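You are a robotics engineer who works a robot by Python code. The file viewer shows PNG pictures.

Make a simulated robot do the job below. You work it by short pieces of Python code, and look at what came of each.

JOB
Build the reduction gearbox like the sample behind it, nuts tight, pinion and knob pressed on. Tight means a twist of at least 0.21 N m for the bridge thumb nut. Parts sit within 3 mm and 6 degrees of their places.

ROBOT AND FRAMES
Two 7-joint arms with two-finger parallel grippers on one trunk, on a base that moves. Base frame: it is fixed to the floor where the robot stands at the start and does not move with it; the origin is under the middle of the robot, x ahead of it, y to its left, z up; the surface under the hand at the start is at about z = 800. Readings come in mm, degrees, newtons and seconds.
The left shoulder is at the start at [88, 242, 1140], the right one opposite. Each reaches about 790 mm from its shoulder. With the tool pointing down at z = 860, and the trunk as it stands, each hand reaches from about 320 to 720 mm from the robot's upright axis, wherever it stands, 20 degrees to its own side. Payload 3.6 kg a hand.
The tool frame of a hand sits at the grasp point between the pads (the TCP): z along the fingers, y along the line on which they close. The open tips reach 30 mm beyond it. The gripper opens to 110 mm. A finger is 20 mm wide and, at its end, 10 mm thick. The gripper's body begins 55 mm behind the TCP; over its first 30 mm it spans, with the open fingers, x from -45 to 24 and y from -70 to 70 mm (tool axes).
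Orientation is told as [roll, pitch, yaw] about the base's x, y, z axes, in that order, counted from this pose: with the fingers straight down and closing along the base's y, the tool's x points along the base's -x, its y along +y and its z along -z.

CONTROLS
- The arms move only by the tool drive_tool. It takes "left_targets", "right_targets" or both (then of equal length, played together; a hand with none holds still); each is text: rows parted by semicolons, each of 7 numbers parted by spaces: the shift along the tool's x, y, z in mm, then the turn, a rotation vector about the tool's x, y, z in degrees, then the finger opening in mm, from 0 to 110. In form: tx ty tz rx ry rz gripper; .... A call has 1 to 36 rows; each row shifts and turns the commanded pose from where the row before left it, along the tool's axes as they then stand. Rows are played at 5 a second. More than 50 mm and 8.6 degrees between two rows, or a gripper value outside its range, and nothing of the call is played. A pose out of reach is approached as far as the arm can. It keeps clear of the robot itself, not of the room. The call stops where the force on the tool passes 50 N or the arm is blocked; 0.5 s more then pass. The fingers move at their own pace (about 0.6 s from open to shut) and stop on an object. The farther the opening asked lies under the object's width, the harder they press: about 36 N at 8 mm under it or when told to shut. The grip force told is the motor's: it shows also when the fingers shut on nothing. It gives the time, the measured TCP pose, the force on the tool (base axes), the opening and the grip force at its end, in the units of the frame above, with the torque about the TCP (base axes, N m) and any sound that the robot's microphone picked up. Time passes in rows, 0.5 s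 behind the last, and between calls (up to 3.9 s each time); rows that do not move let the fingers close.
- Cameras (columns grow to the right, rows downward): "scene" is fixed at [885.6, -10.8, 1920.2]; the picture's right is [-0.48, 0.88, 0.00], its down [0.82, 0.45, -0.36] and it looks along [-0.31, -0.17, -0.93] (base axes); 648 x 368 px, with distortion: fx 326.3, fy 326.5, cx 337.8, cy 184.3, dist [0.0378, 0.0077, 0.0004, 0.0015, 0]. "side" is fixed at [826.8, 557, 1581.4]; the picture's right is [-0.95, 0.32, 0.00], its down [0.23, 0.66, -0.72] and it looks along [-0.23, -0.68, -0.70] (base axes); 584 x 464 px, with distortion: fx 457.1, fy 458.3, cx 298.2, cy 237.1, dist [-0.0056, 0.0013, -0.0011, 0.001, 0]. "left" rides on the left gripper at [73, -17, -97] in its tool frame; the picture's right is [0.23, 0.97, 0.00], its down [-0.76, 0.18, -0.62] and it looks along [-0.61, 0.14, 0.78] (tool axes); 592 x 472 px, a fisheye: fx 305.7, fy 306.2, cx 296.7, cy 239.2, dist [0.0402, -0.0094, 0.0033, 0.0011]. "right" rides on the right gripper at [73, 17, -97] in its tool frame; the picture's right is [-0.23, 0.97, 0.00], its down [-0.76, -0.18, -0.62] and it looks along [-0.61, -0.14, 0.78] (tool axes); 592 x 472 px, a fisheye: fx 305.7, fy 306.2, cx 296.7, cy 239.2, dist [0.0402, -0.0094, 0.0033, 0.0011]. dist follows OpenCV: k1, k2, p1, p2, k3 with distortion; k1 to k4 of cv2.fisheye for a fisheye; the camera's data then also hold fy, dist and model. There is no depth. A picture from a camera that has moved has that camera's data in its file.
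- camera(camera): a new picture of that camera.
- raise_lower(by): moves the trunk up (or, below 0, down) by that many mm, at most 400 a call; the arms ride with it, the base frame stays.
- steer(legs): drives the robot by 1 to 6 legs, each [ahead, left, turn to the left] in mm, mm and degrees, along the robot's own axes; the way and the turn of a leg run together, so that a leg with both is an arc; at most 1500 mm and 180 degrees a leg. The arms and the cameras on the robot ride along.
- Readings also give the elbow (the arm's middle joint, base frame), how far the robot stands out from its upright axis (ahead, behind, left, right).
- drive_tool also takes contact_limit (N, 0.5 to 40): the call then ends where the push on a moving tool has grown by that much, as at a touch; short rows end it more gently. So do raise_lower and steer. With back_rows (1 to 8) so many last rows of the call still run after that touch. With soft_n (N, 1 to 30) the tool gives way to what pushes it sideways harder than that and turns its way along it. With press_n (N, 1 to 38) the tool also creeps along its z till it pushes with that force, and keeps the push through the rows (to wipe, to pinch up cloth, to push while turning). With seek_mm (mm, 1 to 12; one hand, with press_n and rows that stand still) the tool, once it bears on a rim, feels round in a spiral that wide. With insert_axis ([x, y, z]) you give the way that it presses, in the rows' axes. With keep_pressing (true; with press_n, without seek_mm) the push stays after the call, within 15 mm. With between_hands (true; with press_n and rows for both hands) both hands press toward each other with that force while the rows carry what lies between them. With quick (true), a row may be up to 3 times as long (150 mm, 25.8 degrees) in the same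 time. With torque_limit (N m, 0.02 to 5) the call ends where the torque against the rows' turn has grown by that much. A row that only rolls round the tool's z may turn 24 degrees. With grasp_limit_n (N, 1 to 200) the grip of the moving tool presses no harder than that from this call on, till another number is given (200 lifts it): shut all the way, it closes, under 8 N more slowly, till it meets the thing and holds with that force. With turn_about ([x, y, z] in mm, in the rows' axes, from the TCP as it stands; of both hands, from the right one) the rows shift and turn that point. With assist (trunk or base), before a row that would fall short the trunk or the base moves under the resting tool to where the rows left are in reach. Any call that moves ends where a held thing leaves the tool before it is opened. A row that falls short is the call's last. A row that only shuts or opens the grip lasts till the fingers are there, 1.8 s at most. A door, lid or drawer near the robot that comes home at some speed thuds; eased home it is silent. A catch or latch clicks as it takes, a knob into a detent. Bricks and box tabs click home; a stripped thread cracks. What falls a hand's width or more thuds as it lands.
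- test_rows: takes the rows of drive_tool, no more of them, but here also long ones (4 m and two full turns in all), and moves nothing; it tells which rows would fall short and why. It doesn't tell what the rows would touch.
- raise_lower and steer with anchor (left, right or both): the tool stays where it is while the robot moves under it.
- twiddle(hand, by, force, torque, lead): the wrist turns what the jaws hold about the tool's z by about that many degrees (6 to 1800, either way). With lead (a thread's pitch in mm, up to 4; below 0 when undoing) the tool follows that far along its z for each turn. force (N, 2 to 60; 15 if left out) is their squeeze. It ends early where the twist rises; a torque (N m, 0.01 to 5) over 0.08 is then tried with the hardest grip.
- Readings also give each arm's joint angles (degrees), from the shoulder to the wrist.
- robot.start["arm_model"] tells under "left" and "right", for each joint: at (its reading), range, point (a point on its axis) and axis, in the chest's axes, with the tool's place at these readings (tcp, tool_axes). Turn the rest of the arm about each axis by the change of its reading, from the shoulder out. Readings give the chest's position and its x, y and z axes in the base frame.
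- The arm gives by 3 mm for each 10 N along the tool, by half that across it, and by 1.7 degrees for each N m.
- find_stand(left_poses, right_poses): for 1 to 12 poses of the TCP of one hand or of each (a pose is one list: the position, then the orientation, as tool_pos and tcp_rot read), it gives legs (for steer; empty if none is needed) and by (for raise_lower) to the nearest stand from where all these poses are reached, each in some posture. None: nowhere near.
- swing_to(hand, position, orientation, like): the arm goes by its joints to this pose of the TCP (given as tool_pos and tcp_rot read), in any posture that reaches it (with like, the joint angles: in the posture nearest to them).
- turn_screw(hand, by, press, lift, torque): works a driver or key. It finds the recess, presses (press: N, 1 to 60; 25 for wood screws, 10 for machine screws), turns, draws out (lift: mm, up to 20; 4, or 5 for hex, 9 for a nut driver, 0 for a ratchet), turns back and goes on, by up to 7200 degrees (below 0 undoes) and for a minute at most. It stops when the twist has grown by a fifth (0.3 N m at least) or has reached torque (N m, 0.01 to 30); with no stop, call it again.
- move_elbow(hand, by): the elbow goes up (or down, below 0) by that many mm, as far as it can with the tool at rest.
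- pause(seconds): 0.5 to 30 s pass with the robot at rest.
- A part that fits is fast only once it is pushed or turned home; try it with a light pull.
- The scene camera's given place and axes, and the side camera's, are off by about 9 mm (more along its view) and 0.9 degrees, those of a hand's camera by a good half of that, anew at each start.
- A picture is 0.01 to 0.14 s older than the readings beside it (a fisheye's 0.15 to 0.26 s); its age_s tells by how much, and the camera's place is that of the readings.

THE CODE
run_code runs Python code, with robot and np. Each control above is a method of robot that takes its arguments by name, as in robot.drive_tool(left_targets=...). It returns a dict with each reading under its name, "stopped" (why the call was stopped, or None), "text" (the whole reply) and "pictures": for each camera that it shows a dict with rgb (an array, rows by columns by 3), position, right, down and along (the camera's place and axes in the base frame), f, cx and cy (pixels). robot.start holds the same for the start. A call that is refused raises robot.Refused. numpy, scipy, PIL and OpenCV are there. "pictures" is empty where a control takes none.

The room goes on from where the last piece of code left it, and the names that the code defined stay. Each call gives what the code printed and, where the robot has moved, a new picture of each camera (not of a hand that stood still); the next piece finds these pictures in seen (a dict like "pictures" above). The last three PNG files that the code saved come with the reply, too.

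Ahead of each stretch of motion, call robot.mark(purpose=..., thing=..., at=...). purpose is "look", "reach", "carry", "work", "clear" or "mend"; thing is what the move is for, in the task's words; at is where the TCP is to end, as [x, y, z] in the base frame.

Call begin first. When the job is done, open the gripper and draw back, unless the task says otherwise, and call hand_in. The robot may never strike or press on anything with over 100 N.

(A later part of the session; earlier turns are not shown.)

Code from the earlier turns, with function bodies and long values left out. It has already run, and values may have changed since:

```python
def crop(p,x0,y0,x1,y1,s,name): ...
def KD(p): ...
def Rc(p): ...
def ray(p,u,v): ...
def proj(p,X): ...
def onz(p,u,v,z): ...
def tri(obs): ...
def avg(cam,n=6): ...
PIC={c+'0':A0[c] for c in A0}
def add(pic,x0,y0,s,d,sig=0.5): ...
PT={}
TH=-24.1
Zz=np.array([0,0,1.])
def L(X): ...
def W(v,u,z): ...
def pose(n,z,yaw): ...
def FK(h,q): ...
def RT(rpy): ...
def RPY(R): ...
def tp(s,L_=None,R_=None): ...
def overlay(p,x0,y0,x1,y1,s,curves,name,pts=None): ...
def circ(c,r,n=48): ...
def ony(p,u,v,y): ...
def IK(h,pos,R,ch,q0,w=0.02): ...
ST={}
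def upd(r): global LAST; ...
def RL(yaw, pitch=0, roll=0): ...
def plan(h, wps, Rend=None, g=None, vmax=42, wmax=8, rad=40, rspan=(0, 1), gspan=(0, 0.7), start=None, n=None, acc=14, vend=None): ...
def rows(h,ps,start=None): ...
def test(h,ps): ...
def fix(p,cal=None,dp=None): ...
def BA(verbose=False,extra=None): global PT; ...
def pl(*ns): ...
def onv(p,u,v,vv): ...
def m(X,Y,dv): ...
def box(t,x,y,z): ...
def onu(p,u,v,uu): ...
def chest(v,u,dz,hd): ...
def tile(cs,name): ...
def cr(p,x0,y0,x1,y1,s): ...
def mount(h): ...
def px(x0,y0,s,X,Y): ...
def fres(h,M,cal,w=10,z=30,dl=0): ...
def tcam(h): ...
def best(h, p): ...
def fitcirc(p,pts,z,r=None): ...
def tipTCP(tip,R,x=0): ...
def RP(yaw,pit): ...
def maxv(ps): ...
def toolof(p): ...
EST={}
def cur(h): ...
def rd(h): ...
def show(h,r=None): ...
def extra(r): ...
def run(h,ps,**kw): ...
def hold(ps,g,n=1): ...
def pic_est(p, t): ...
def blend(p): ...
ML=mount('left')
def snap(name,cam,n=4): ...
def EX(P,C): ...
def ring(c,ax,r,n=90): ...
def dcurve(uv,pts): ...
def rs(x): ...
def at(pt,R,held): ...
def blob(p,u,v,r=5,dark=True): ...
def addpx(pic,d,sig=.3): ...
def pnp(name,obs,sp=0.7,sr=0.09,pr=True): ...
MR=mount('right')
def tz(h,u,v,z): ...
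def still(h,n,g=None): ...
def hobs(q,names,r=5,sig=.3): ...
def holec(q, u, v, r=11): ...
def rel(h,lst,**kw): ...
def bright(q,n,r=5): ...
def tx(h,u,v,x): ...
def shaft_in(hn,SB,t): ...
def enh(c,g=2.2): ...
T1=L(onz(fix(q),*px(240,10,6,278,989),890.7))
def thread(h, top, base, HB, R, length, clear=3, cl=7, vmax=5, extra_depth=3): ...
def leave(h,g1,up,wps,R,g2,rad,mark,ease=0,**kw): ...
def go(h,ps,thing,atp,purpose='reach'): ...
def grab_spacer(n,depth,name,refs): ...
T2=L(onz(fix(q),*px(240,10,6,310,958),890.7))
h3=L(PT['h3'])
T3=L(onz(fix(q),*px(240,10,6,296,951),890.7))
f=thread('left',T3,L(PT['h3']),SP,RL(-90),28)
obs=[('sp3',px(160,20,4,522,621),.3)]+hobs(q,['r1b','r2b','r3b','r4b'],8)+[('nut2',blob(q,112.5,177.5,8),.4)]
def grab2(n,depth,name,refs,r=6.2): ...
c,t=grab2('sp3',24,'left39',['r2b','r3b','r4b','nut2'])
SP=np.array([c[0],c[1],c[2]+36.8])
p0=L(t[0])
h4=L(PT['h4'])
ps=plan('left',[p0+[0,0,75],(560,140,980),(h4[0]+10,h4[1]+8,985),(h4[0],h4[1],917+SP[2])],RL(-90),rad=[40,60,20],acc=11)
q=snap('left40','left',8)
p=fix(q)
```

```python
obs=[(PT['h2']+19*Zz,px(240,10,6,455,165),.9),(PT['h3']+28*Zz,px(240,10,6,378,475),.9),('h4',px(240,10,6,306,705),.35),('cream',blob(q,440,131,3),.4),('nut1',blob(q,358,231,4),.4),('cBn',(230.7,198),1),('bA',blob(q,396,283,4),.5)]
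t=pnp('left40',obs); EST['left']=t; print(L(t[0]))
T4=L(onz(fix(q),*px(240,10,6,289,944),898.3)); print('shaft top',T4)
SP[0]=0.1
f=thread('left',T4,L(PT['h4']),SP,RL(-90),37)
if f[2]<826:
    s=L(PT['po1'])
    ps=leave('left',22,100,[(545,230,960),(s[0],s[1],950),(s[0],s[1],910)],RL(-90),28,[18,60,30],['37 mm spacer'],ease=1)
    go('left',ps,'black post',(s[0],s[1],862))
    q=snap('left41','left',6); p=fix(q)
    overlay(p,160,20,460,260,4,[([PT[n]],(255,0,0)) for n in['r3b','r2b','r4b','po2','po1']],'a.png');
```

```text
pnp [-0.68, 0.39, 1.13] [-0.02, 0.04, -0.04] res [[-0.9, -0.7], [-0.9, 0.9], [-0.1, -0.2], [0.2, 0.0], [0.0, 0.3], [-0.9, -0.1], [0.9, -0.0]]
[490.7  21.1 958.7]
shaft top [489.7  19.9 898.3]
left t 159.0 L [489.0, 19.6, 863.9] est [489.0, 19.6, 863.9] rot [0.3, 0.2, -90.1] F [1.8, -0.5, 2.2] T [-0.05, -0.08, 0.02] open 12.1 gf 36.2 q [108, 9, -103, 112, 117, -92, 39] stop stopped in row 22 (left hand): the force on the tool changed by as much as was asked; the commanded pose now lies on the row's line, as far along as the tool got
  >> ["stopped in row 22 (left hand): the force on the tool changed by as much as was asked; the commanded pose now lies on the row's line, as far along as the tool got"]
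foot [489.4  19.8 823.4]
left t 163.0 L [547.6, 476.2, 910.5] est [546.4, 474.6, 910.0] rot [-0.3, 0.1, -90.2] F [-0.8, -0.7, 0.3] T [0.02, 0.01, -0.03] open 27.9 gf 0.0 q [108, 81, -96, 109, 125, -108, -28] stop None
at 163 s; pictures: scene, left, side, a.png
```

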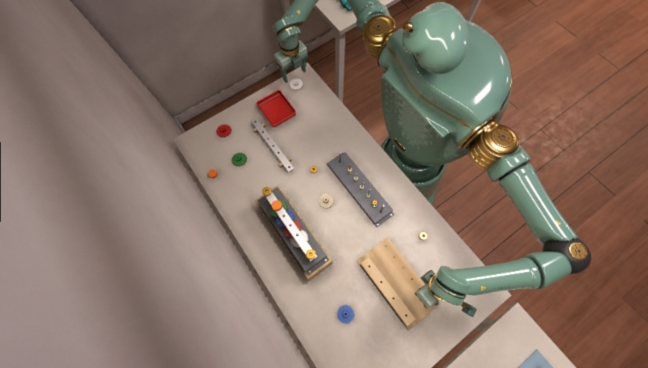

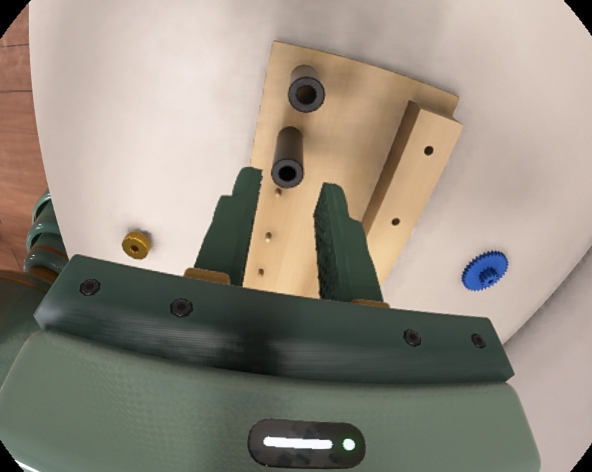

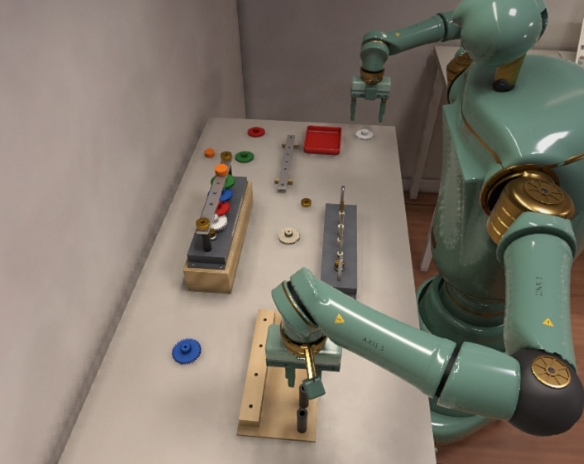

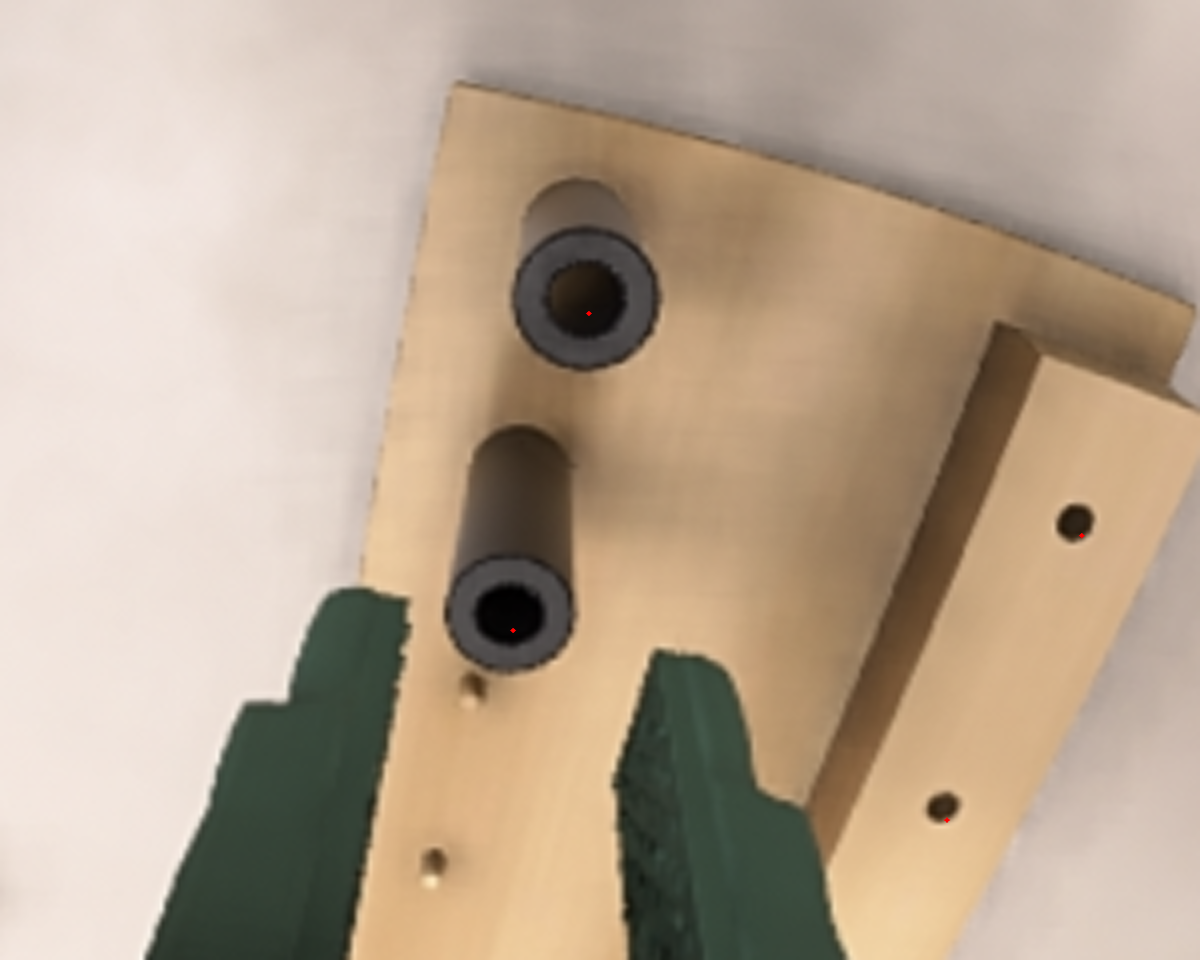

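```python
add('left41',160,20,4,dict(po1=(510,614),po2=(586,298),r4b=(1075,523),r3b=(942,807)),sig=.3)
addpx('left41',dict(nut2=blob(q,135,247.5,4)),.5)
BA(False,EX); pl('po1','po2','sBt','sAt')
EST['left']=toolof(fix(q))
c,t=grab2('po1',35,'left42',['r3b','r4b'],r=8.3)
assert 13<ST['left_opening']<18
SP=np.array([c[0],c[1],c[2]+58]); p0=L(t[0]); sB=L(PT['sBt']); sB[0]=489.9
ps=plan('left',[p0+[0,0,80],(565,110,990),(sB[0]+10,sB[1]+8,998),(sB[0],sB[1],920+SP[2])],RL(-90),rad=[40,60,20],acc=11)
test('left',ps)
go('left',ps,'black post',(sB[0],sB[1],876),'carry')
q=snap('left43','left',8); p=fix(q)
overlay(p,240,10,360,230,6,[([W(sB[0],sB[1],823.3)],(255,0,0)),([W(sB[0],sB[1],896)],(0,255,0))],'a.png');
```

```text
scene [11.39, -0.84, 11.93, -0.17, 0.32, -0.73]
side [0.37, -3.85, -5.91, -0.35, 0.41, 0.17]
left [3.58, 2.38, -0.92, 0.2, -0.06, 0.37]
right [-4.78, -0.56, 2.47, 0.61, -0.21, -0.11]
resid [('side0', 'S1', [-0.1, -1.3]), ('left4', 'Rt_n', [-0.2, -1.1]), ('left6', 'Sc_f', [-1.6, -2.0])]
po1 [546.3, 474.7, 861.3]; po2 [546.4, 518.6, 861.1]; sBt [490.4, -36.8, 893.3]; sAt [490.4, 198.3, 895.9]; 
left t 165.3 L [545.1, 474.3, 855.1] est [546.3, 474.7, 856.3] rot [0.0, -0.1, -89.8] F [-0.7, 0.3, 0.4] T [0.0, -0.03, 0.01] open 16.9 gf 36.2 q [100, 81, -98, 109, 115, -96, -33] stop None
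pnp [0.91, 0.78, -0.33] [0.04, 0.04, -0.01] res [[0.1, -0.2], [0.0, 0.1]]
[545.9 475.2 854.2]
top in tool [-0.51, 0.42, -7.15]
19 rows: every row is in reach
left t 169.6 L [490.2, -36.9, 971.4] est [489.9, -36.8, 970.8] rot [-0.1, -0.1, -89.8] F [-0.0, 0.3, 0.9] T [0.0, -0.01, 0.0] open 16.9 gf 36.3 q [124, 0, -97, 101, 138, -96, 37] stop None
at 170 s; pictures: scene, left, side, b.png, a.png
```

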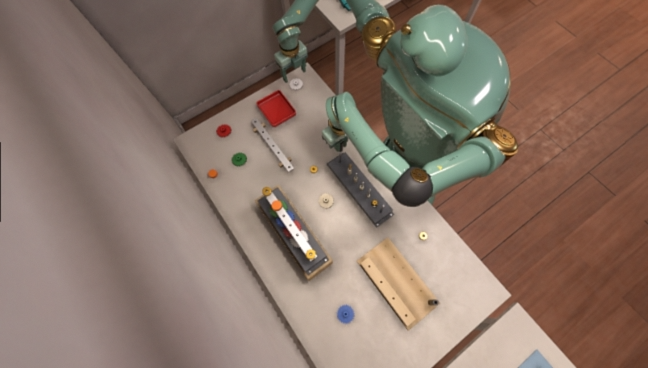

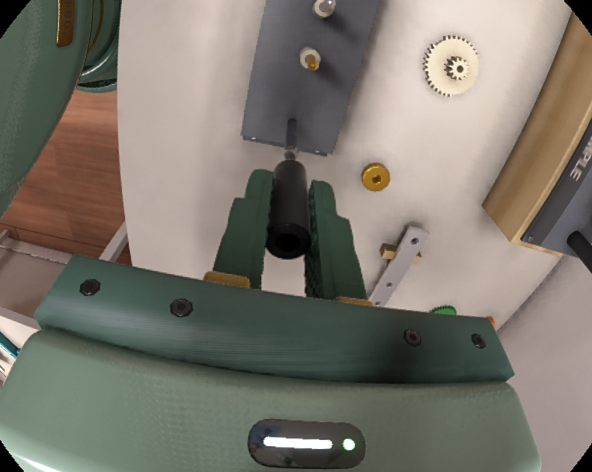

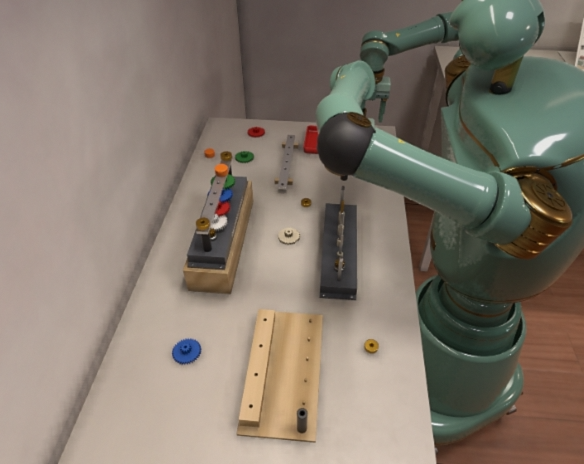

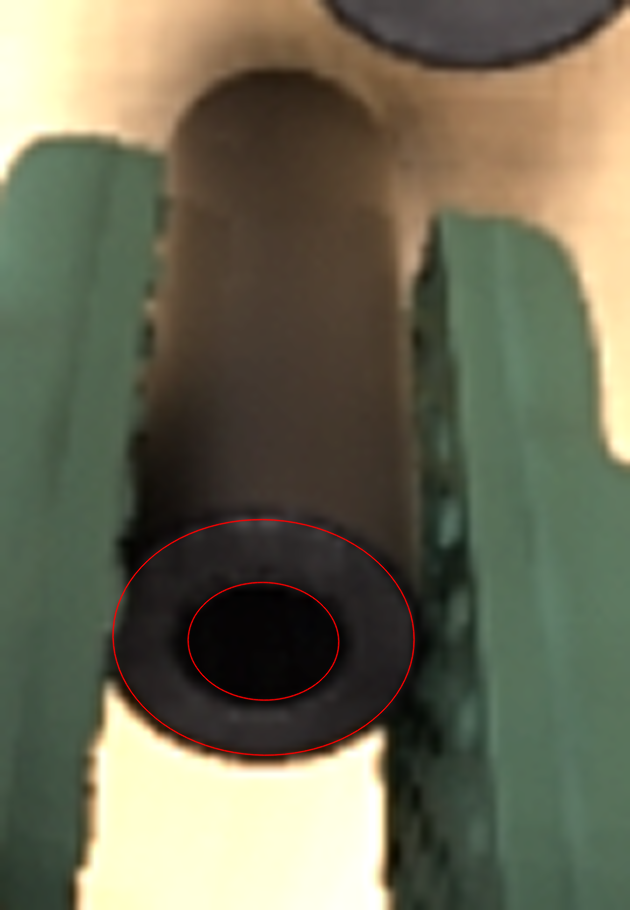

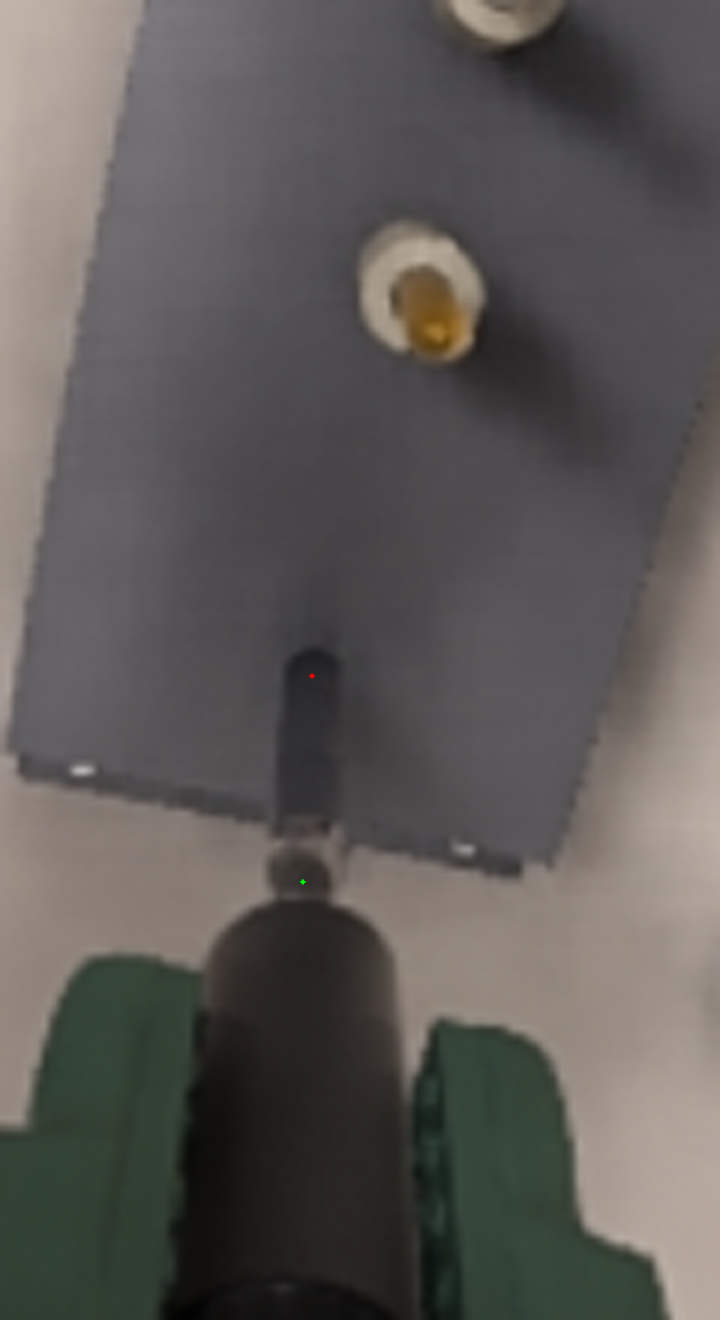

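```python
add('left43',240,10,6,dict(cBn=(8,750),cBf=(553,866)),sig=.6); add('left43',240,10,6,dict(sBt=(301,877),sBb=(312,675)),sig=.4)
addpx('left43',dict(cream=blob(q,460,69,4),nut1=blob(q,377,179,5),bA=blob(q,414,241,4),b1=blob(q,386,288,3)),.4)
def EX(P,C):
    r=[fres('left',ML,C['left'],9.3,30,0.2).ravel()/.4,fres('right',MR,C['right'],9.3,30,0.2).ravel()/.4]
    hs=[P[n] for n in['h1','h2','h3','h4','hm','cAn','cAf','cBn','cBf','sBb']]
    r.append(np.array([h[2]-hs[0][2] for h in hs[1:]])/np.array([.1]*4+[.4]*5))
    r.append([(P['sAt'][2]-P['sBt'][2])/.1]); r.append((P['sBt']-P['sBb'])[:2]/.2)
    b=[P[n][2] for n in['bA','b1','b2','b3','b4','bB']]; r.append(np.diff(b)/.15)
    return np.concatenate(r)
BA(False,EX); pl('sAt','sBt','sBb','h4','h3','h2','h1','hm','bA','b1','b2','b3','b4','bB','nut1')
t=toolof(fix(q)); EST['left']=t; print(L(t[0]))
sB=L(PT['sBt']); SP[0]=-0.4
f=thread('left',sB,[sB[0],sB[1],823.3],SP,RL(-90),58)
if f[2]<826:
    s=L(PT['po2'])
    ps=leave('left',28,85,[(560,230,965),(s[0],s[1],950),(s[0],s[1],910)],RL(-90),28,[18,60,30],['black post'],ease=1)
    go('left',ps,'black post',(s[0],s[1],856))
    q=snap('left44','left',6); p=fix(q)
    overlay(p,160,20,460,260,4,[([PT[n]],(255,0,0)) for n in['r3b','r4b','po2']],'a.png');
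```

```text
scene [11.4, -0.59, 11.74, -0.15, 0.32, -0.72]
side [-0.0, -3.74, -6.17, -0.34, 0.43, 0.16]
left [3.61, 2.32, -0.92, 0.17, -0.06, 0.35]
right [-4.77, -0.54, 2.43, 0.62, -0.22, -0.11]
resid [('side0', 'S1', [-0.1, -1.2]), ('right0', 'sBt', [1.5, 0.8]), ('left4', 'Rt_n', [-0.2, -1.1]), ('left6', 'Sc_f', [-1.6, -1.9])]
sAt [490.4, 198.2, 895.7]; sBt [489.7, -36.1, 895.6]; sBb [489.8, -36.1, 823.4]; h4 [490.0, 19.6, 823.3]; h3 [490.0, 55.7, 823.3]; h2 [490.1, 91.8, 823.3]; h1 [490.3, 127.6, 823.3]; hm [490.4, 163.6, 823.3]; bA [649.6, -131.5, 817.3]; b1 [649.5, -202.0, 817.3]; b2 [649.7, -238.1, 817.3]; b3 [649.2, -274.1, 817.3]; b4 [649.2, -309.9, 817.3]; bB [649.3, -365.6, 817.3]; nut1 [581.2, -74.7, 810.2]; 
[489.9 -36.1 970.3]
left t 172.0 L [490.3, -36.4, 936.8] est [490.3, -36.4, 936.8] rot [0.0, -0.1, -90.3] F [0.9, 0.9, -0.2] T [0.01, -0.04, -0.01] open 16.9 gf 35.8 q [120, 0, -99, 102, 132, -93, 37] stop stopped in row 10 (left hand): the force on the tool changed by as much as was asked; the commanded pose now lies on the row's line, as far along as the tool got
  >> ["stopped in row 10 (left hand): the force on the tool changed by as much as was asked; the commanded pose now lies on the row's line, as far along as the tool got"]
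foot [490.5 -36.9 886. ]
at 172 s; pictures: scene, left, side
```

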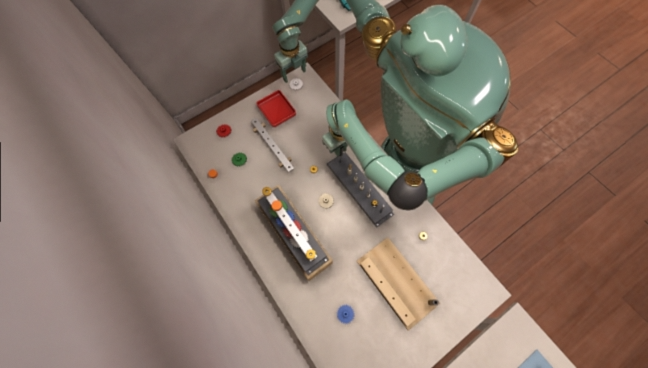

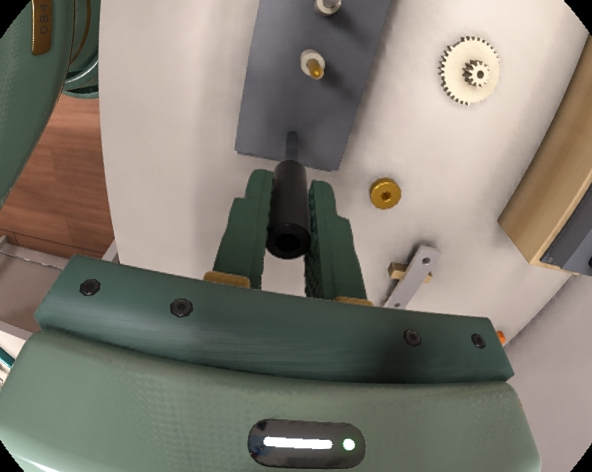

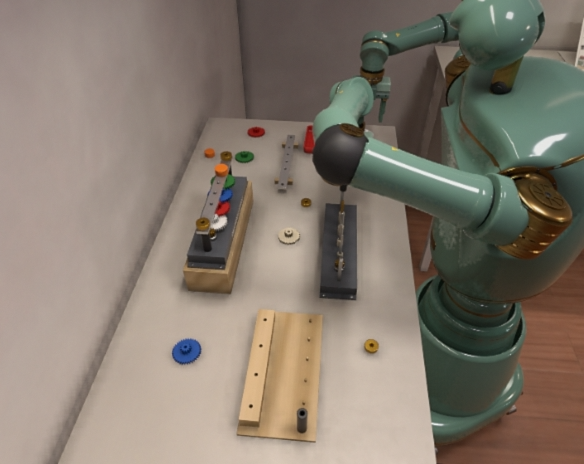

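```python
q=snap('left44','left',8)
crop({'rgb':enh(q['rgb'],1.8)},225,115,355,195,10,'a.png')
obs=[('cream',blob(q,480,75,4),.4),('nut1',blob(q,386,196,5),.4),('bA',blob(q,426,261,4),.4),('cBn',(235,151),1),('cBf',(339,170.5),1)]
t=pnp('left44',obs); print(L(t[0]),RPY(t[1])-[0,0,TH],L(t[0]+t[1]@SP),sB)
```

```text
pnp [-0.64, 0.03, -0.52] [0.01, -0.03, -0.03] res [[-0.3, 0.1], [0.2, 0.1], [0.2, -0.1], [-0.0, -1.0], [-1.7, -0.4]]
[489.  -36.2 936.7] [ -0.1  -0.1 -90.3] [489.1 -36.7 885.8] [489.7 -36.1 895.6]
at 172 s; pictures: a.png
```

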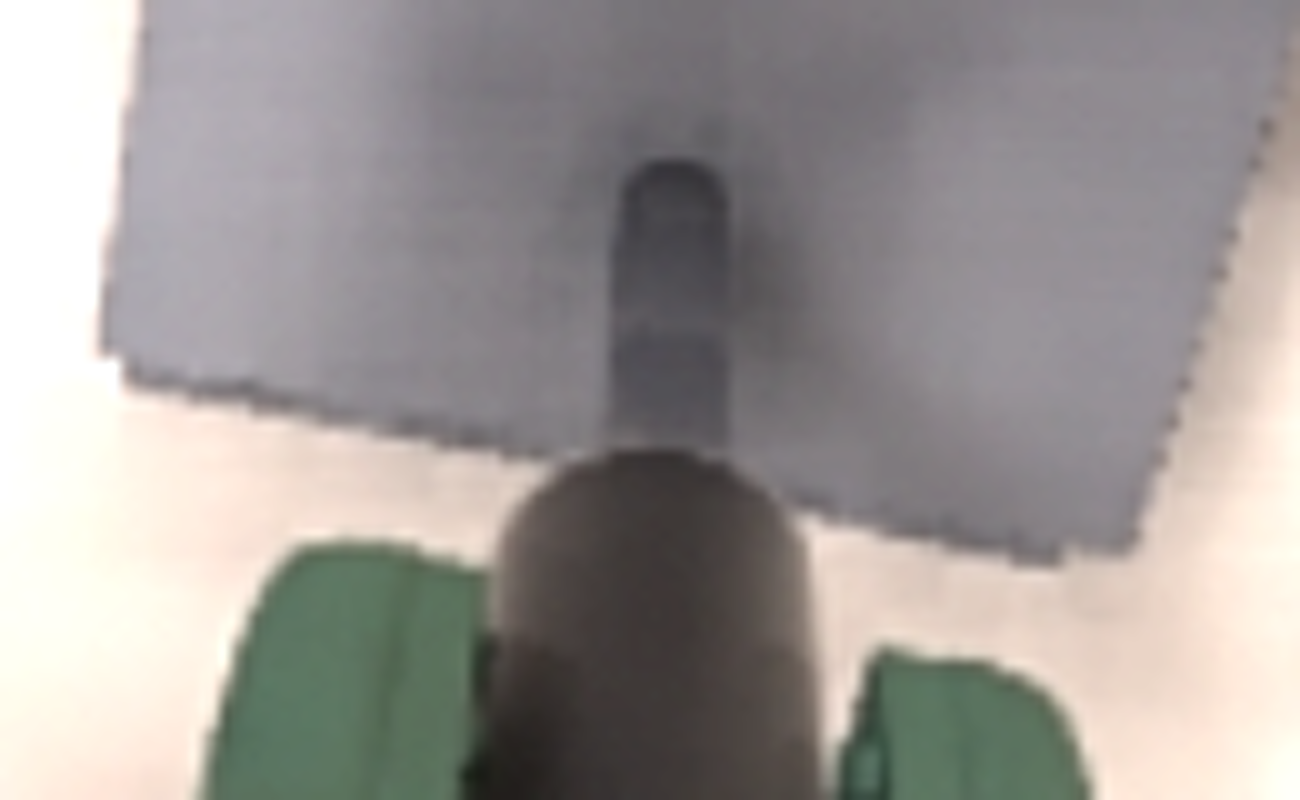

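```python
EST['left']=t; p0=L(t[0])
ps=plan('left',[p0+[0.8,0.7,0.5],p0+[0.8,0.7,-66]],rad=0.3,vmax=5,acc=2)
run('left',ps,contact_limit=8)
f=L(rd('left')[0]+rd('left')[1]@SP); print(f)
if f[2]<826:
    s=L(PT['po2'])
    ps=leave('left',28,85,[(560,230,965),(s[0],s[1],950),(s[0],s[1],910)],RL(-90),28,[18,60,30],['black post'],ease=1)
    go('left',ps,'black post',(s[0],s[1],856))
    q=snap('left45','left',6); p=fix(q)
    overlay(p,160,20,460,260,4,[([PT[n]],(255,0,0)) for n in['r3b','r4b','po2']],'a.png');
```

```text
left t 175.3 L [489.8, -36.6, 873.8] est [489.8, -35.5, 870.7] rot [0.0, -0.1, -90.3] F [0.9, -1.9, 5.3] T [0.01, -0.03, 0.0] open 16.9 gf 36.1 q [112, -2, -104, 102, 122, -88, 37] stop None
[490.  -37.1 823. ]
left t 179.7 L [544.9, 518.3, 913.3] est [546.4, 518.6, 910.0] rot [0.3, 0.2, -90.0] F [-0.6, 0.4, -0.7] T [-0.02, -0.01, -0.02] open 27.7 gf 0.0 q [112, 85, -98, 105, 126, -110, -35] stop None
at 180 s; pictures: scene, left, side, a.png
```

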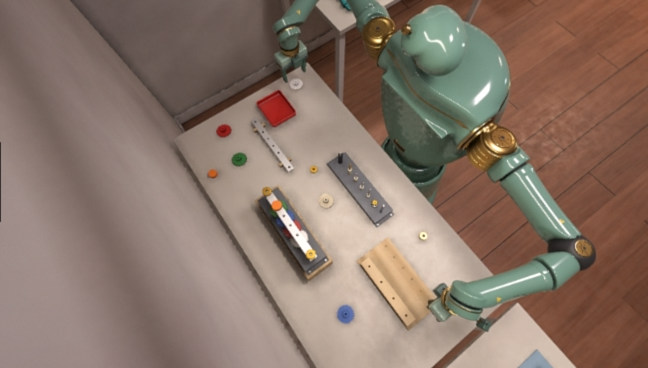

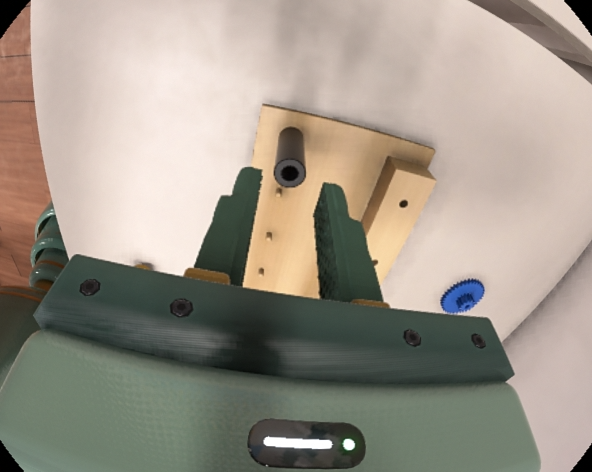

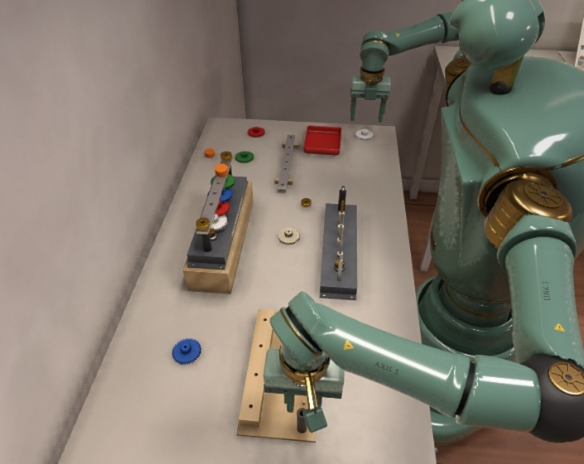

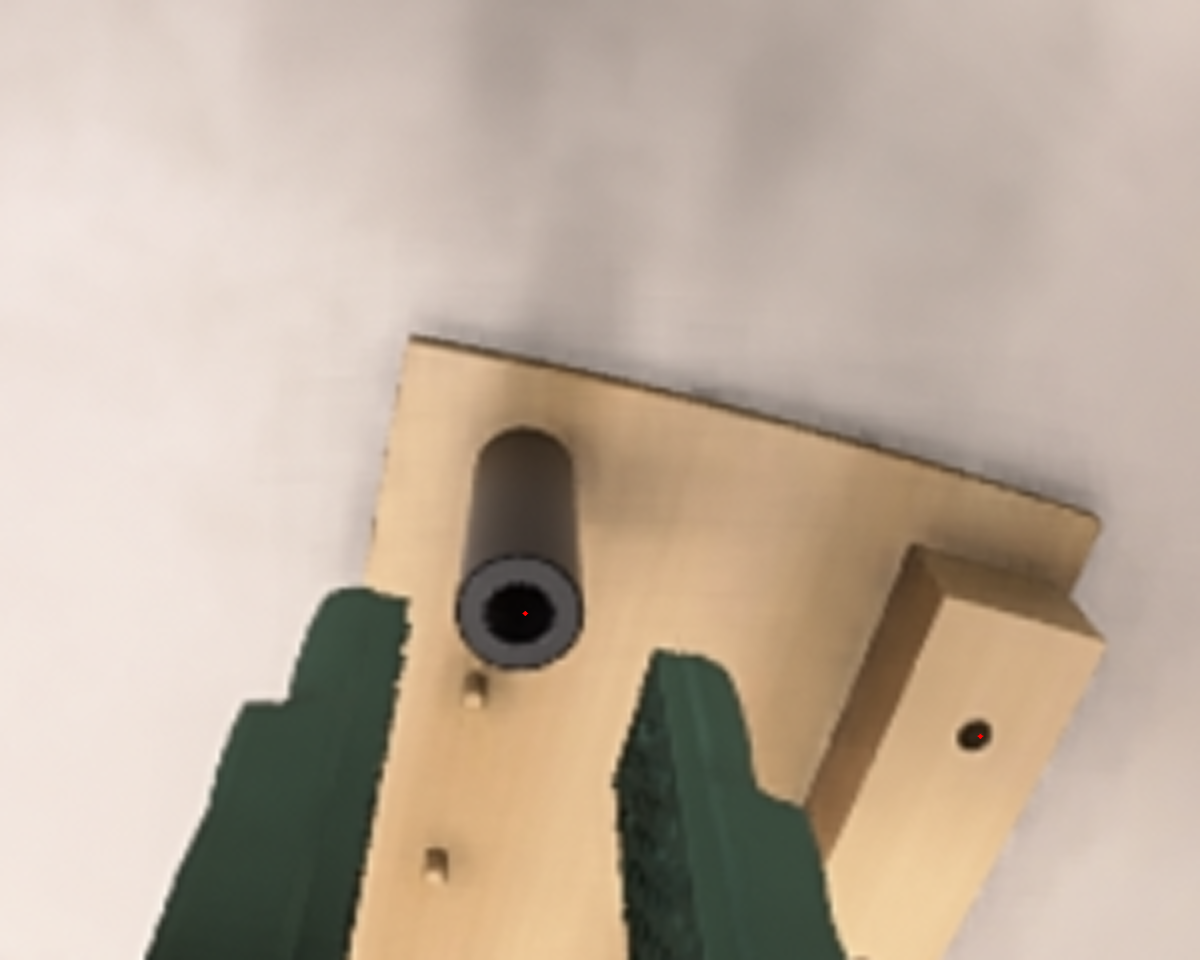

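```python
EST['left']=pnp('left45',[('po2',px(160,20,4,520,612),.3),('r4b',px(160,20,4,974,735),.3)]); print(L(EST['left'][0]))
c,t=grab2('po2',35,'left46',['r4b'],r=8.6)
assert 13<ST['left_opening']<18
uv=holec(PIC['left46'],287.5,241,17); print(uv,tz('left',*uv,c[2]))
SP=np.array([c[0],c[1],c[2]+58]); p0=L(t[0]); sA=L(PT['sAt'])
ps=plan('left',[p0+[0,0,80],(520,290,990),(sA[0]+3,sA[1]+8,995),(sA[0],sA[1],920+SP[2])],RL(-90),rad=[40,60,20],acc=11)
test('left',ps)
go('left',ps,'black post',(sA[0],sA[1],876),'carry')
q=snap('left47','left',8); p=fix(q)
overlay(p,210,60,390,240,6,[([W(sA[0],sA[1],823.3)],(255,0,0)),([W(*sA)],(0,255,0)),([PT['cAn']],(255,0,0)),([PT['cAf']],(255,0,0))],'a.png');
```

```text
pnp [0.5, 0.27, 0.54] [-0.0, 0.06, -0.0] res [[-0.1, 0.0], [0.2, -0.0]]
[545.8 519.2 914.4]
left t 182.0 L [545.8, 518.0, 855.0] est [546.4, 518.6, 856.1] rot [-0.2, -0.2, -89.9] F [0.3, 0.7, 0.4] T [-0.01, -0.04, 0.0] open 17.2 gf 36.0 q [104, 84, -100, 103, 118, -97, -42] stop None
pnp [0.35, 0.43, -0.04] [0.01, 0.02, -0.01] res [[0.0, -0.0]]
[546.1 519.2 854.8]
top in tool [-0.63, 0.24, -6.27]
(286.5449523925781, 241.22714233398438) [-1.2  0.1 -6.3]
14 rows: every row is in reach
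left t 185.3 L [488.6, 196.2, 971.9] est [490.4, 198.2, 971.7] rot [0.2, 0.1, -90.0] F [0.4, -0.2, 0.1] T [0.01, -0.01, 0.02] open 17.2 gf 36.2 q [124, 45, -99, 132, 136, -102, 27] stop None
at 185 s; pictures: scene, left, side, b.png, a.png
```

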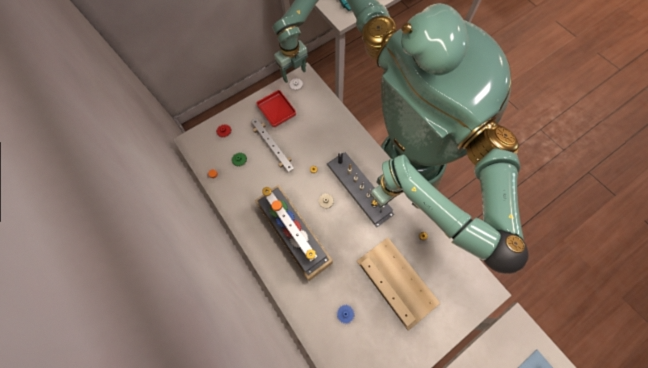

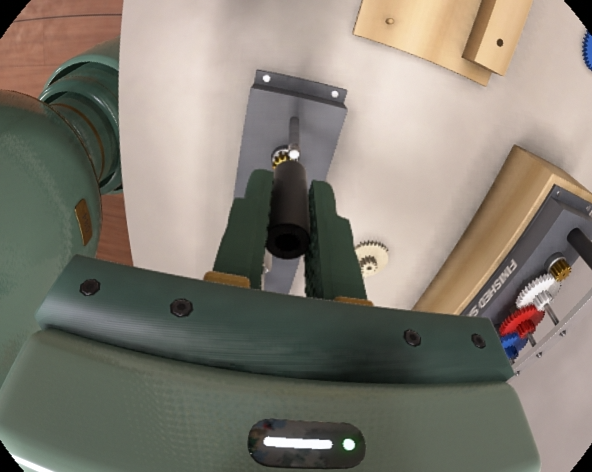

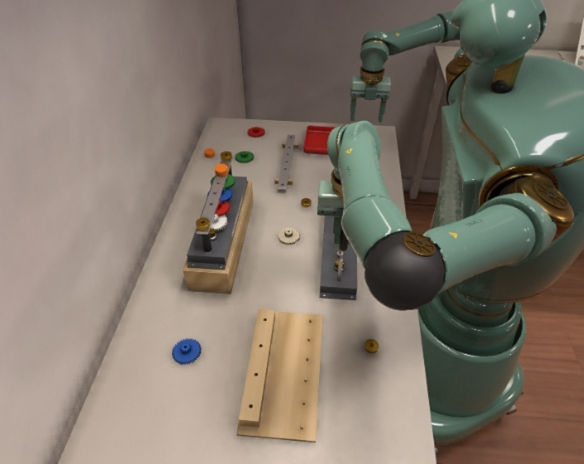

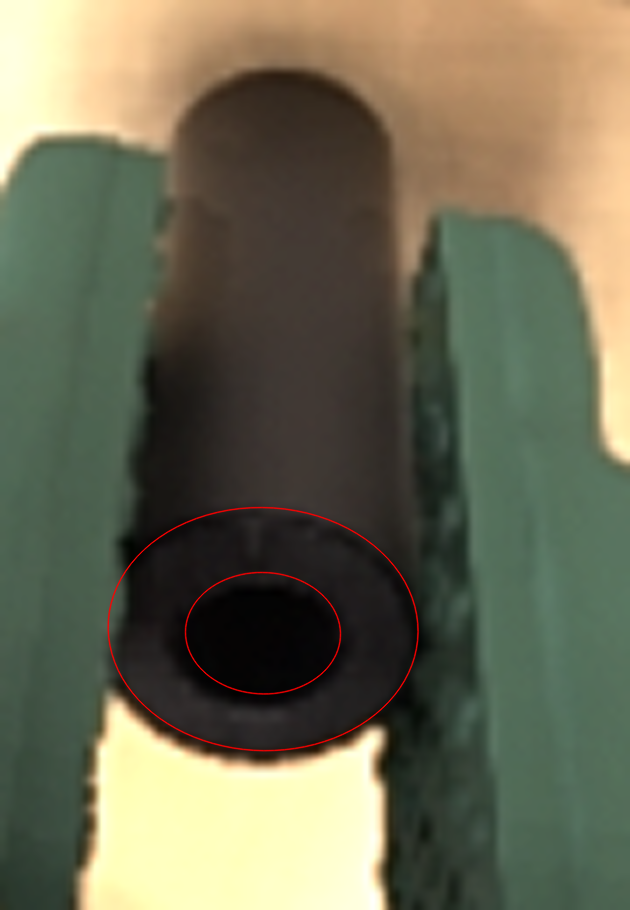

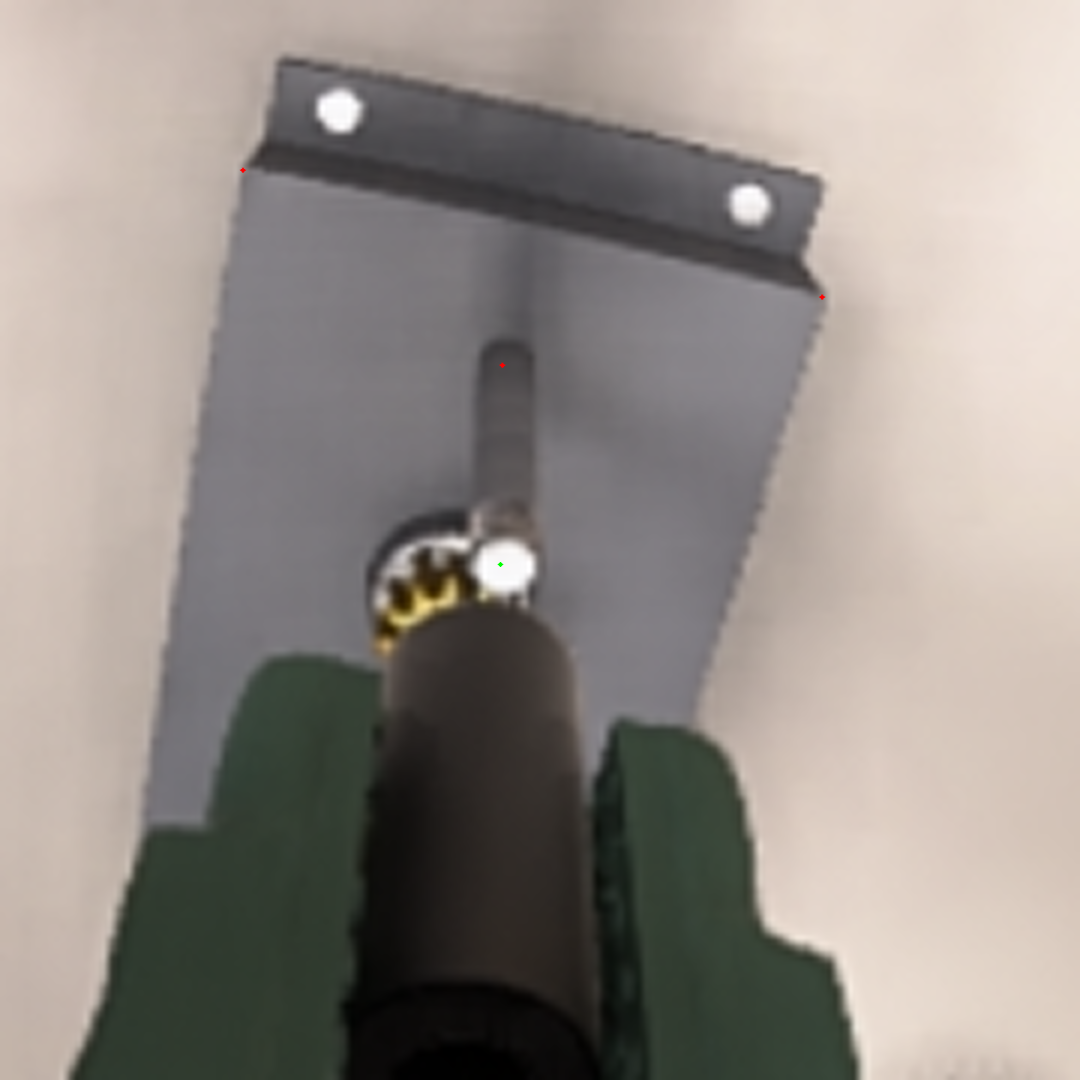

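```python
obs=[('sAt',px(210,60,6,504,566),.3),(W(sA[0],sA[1],823.3),px(210,60,6,507,364),.4),('cAn',px(210,60,6,245,166),.7),('cAf',px(210,60,6,826,299),.7),('r1b',blob(q,500,43,6),.4)]
t=pnp('left47',obs); EST['left']=t; print(L(t[0]))
SP=np.array([-0.6,0.1,50.9])
f=thread('left',sA,[sA[0],sA[1],823.3],SP,RL(-90),58,cl=8)
if f[2]<826:
    b=L(PT['blue'])
    ps=leave('left',28,80,[(620,300,950),(740,b[1]-10,910)],RL(-90),74,[18,60],['black post'],ease=1)
    test('left',ps)
    go('left',ps,'blue gear',(b[0],b[1],831))
    q=snap('left48','left',6)
```

```text
pnp [-0.35, -0.01, -0.36] [-0.01, -0.01, -0.08] res [[0.1, -0.1], [-0.2, 0.3], [0.2, 0.6], [0.0, -0.2], [-0.1, -0.2]]
[488.3 196.8 971.8]
left t 187.7 L [491.8, 198.4, 938.5] est [491.8, 198.4, 938.5] rot [0.0, -0.1, -90.3] F [-1.0, 0.6, 2.5] T [0.04, 0.07, -0.04] open 17.2 gf 36.2 q [118, 46, -100, 132, 129, -100, 26] stop stopped in row 10 (left hand): the force on the tool changed by as much as was asked; the commanded pose now lies on the row's line, as far along as the tool got
  >> ["stopped in row 10 (left hand): the force on the tool changed by as much as was asked; the commanded pose now lies on the row's line, as far along as the tool got"]
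foot [491.9 197.7 887.6]
at 188 s; pictures: scene, left, side
```

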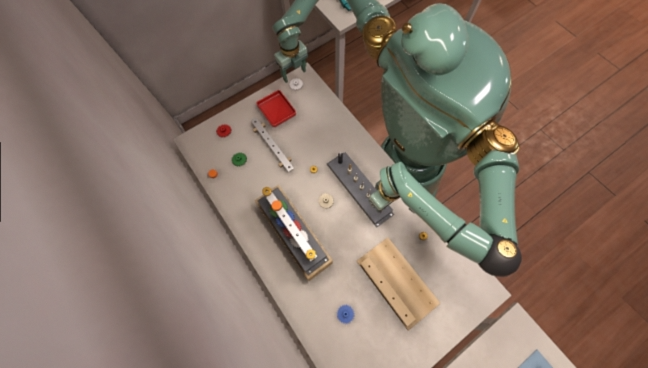

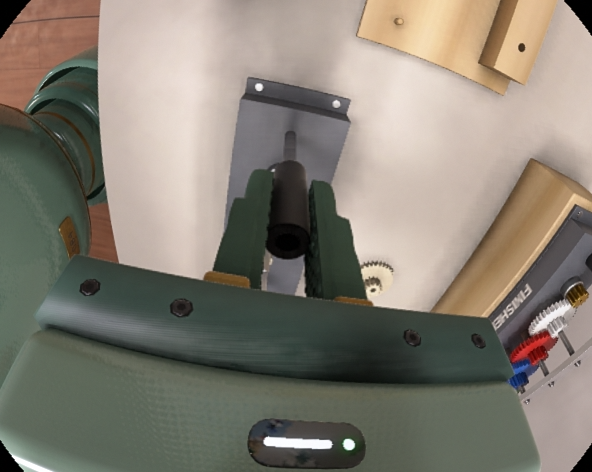

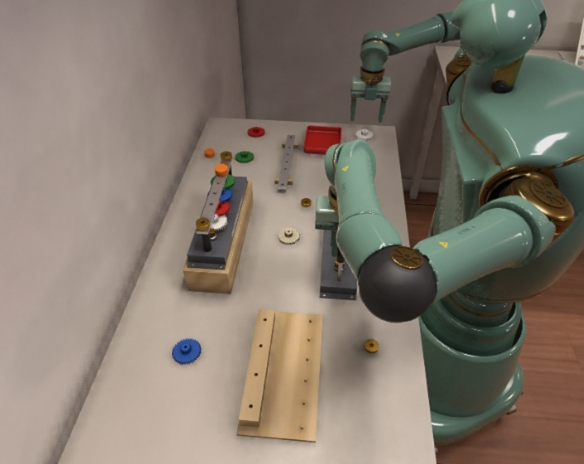

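```python
q=snap('left48','left',8)
crop({'rgb':enh(q['rgb'],1.5)},230,80,360,190,8,'a.png')
obs=[('r1b',blob(q,522,48,6),.4),('cAn',(240.3,98),1),('cAf',(350.5,123),1),('cream',blob(q,374,290,3),.6)]
t=pnp('left48',obs); print(L(t[0]),RPY(t[1])-[0,0,TH],L(t[0]+t[1]@SP),sA,proj(fix(q),W(sA[0],sA[1],823.3)))
```

```text
pnp [-0.12, -0.07, -0.75] [0.01, 0.0, -0.06] res [[-0.2, -0.0], [0.3, 1.2], [0.0, -0.5], [0.2, -0.3]]
[490.9 199.2 938.3] [ -0.1  -0.1 -90.2] [491.  198.5 887.4] [490.4 198.2 895.7] [[290.1 135.5]]
at 188 s; pictures: a.png
```

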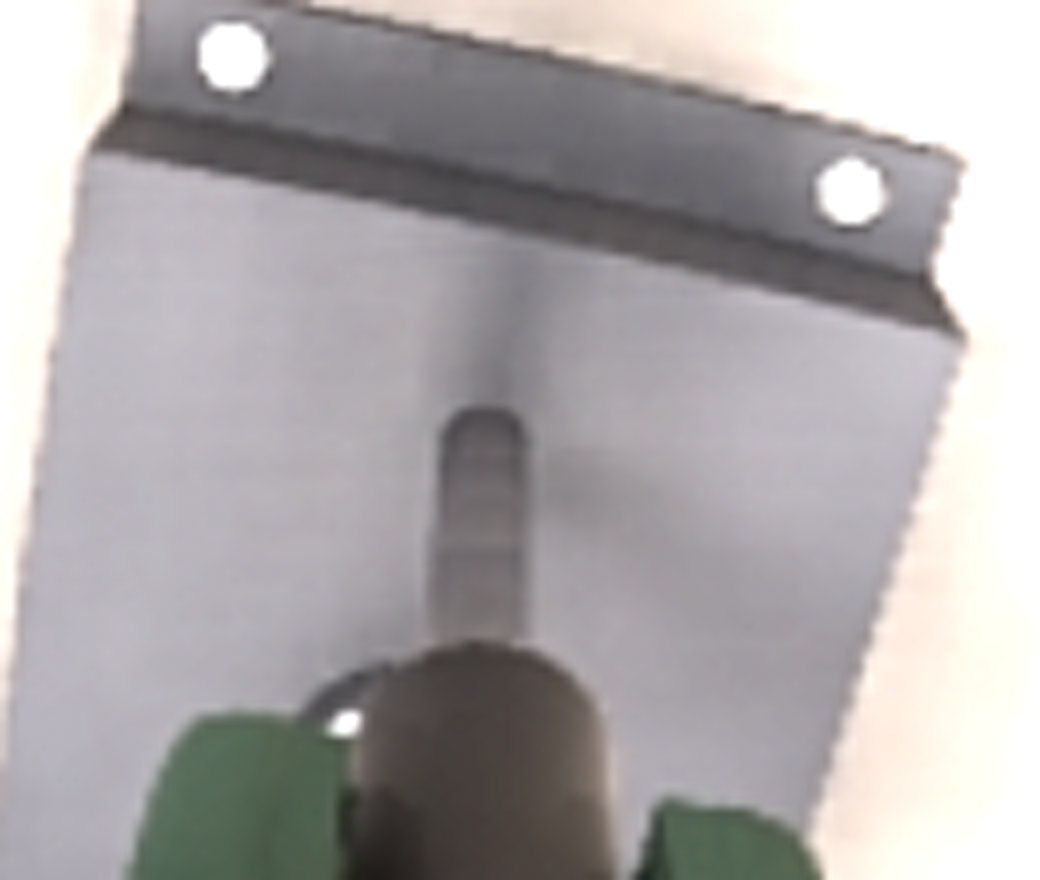

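```python
EST['left']=t; p0=L(t[0])
ps=plan('left',[p0+[-0.8,0.2,0.8],p0+[-0.8,0.2,-67]],rad=0.3,vmax=5,acc=2)
run('left',ps,contact_limit=8)
f=L(rd('left')[0]+rd('left')[1]@SP); print(f)
if f[2]<826:
    b=L(PT['blue'])
    ps=leave('left',28,80,[(620,300,950),(740,b[1]-10,910)],RL(-90),74,[18,60],['black post'],ease=1.5)
    test('left',ps)
    go('left',ps,'blue gear',(b[0],b[1],831))
    q=snap('left49','left',6)
```

```text
left t 188.9 L [491.7, 198.5, 938.5] est [491.7, 198.5, 938.5] rot [0.1, -0.1, -90.3] F [-0.6, 0.4, 2.3] T [0.04, 0.01, -0.01] open 17.2 gf 36.0 q [118, 46, -100, 132, 129, -100, 26] stop stopped in row 4 (left hand): the force on the tool changed by as much as was asked; the commanded pose now lies on the row's line, as far along as the tool got
  >> ["stopped in row 4 (left hand): the force on the tool changed by as much as was asked; the commanded pose now lies on the row's line, as far along as the tool got"]
[491.9 197.8 887.6]
at 189 s; pictures: scene, side
```

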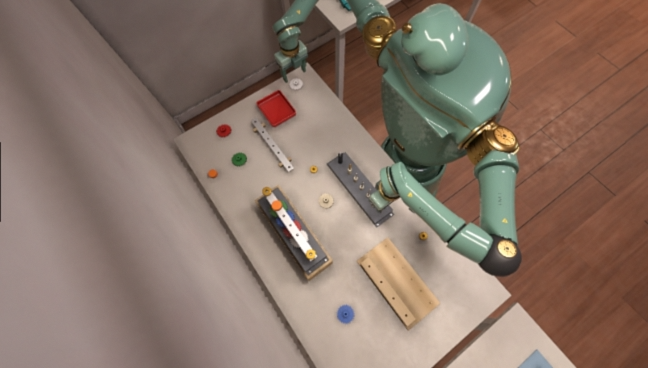

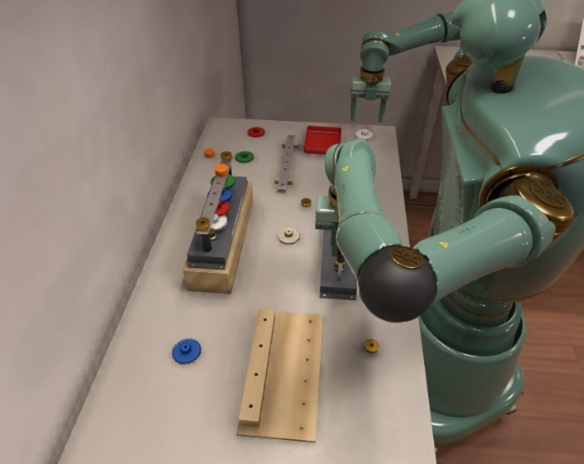

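```python
r=run('left',still('left',3),press_n=8,seek_mm=2)
f=L(rd('left')[0]+rd('left')[1]@SP); print(f)
```

```text
left t 196.4 L [490.1, 199.6, 874.3] est [490.1, 199.6, 874.3] rot [-0.1, -0.3, -90.2] F [-0.8, 0.2, 0.1] T [0.03, 0.03, 0.0] open 17.2 gf 36.0 q [108, 45, -103, 132, 115, -96, 25] stop stopped in row 3 (left hand): it sank and bears again, or is held from two sides; the commanded pose is now the measured one
  >> ['the left tool went since the first touch: [0.0, -0.2, -63.9]', 'stopped in row 3 (left hand): it sank and bears again, or is held from two sides; the commanded pose is now the measured one']
[490.1 198.8 823.4]
at 196 s; pictures: scene, left, side
```

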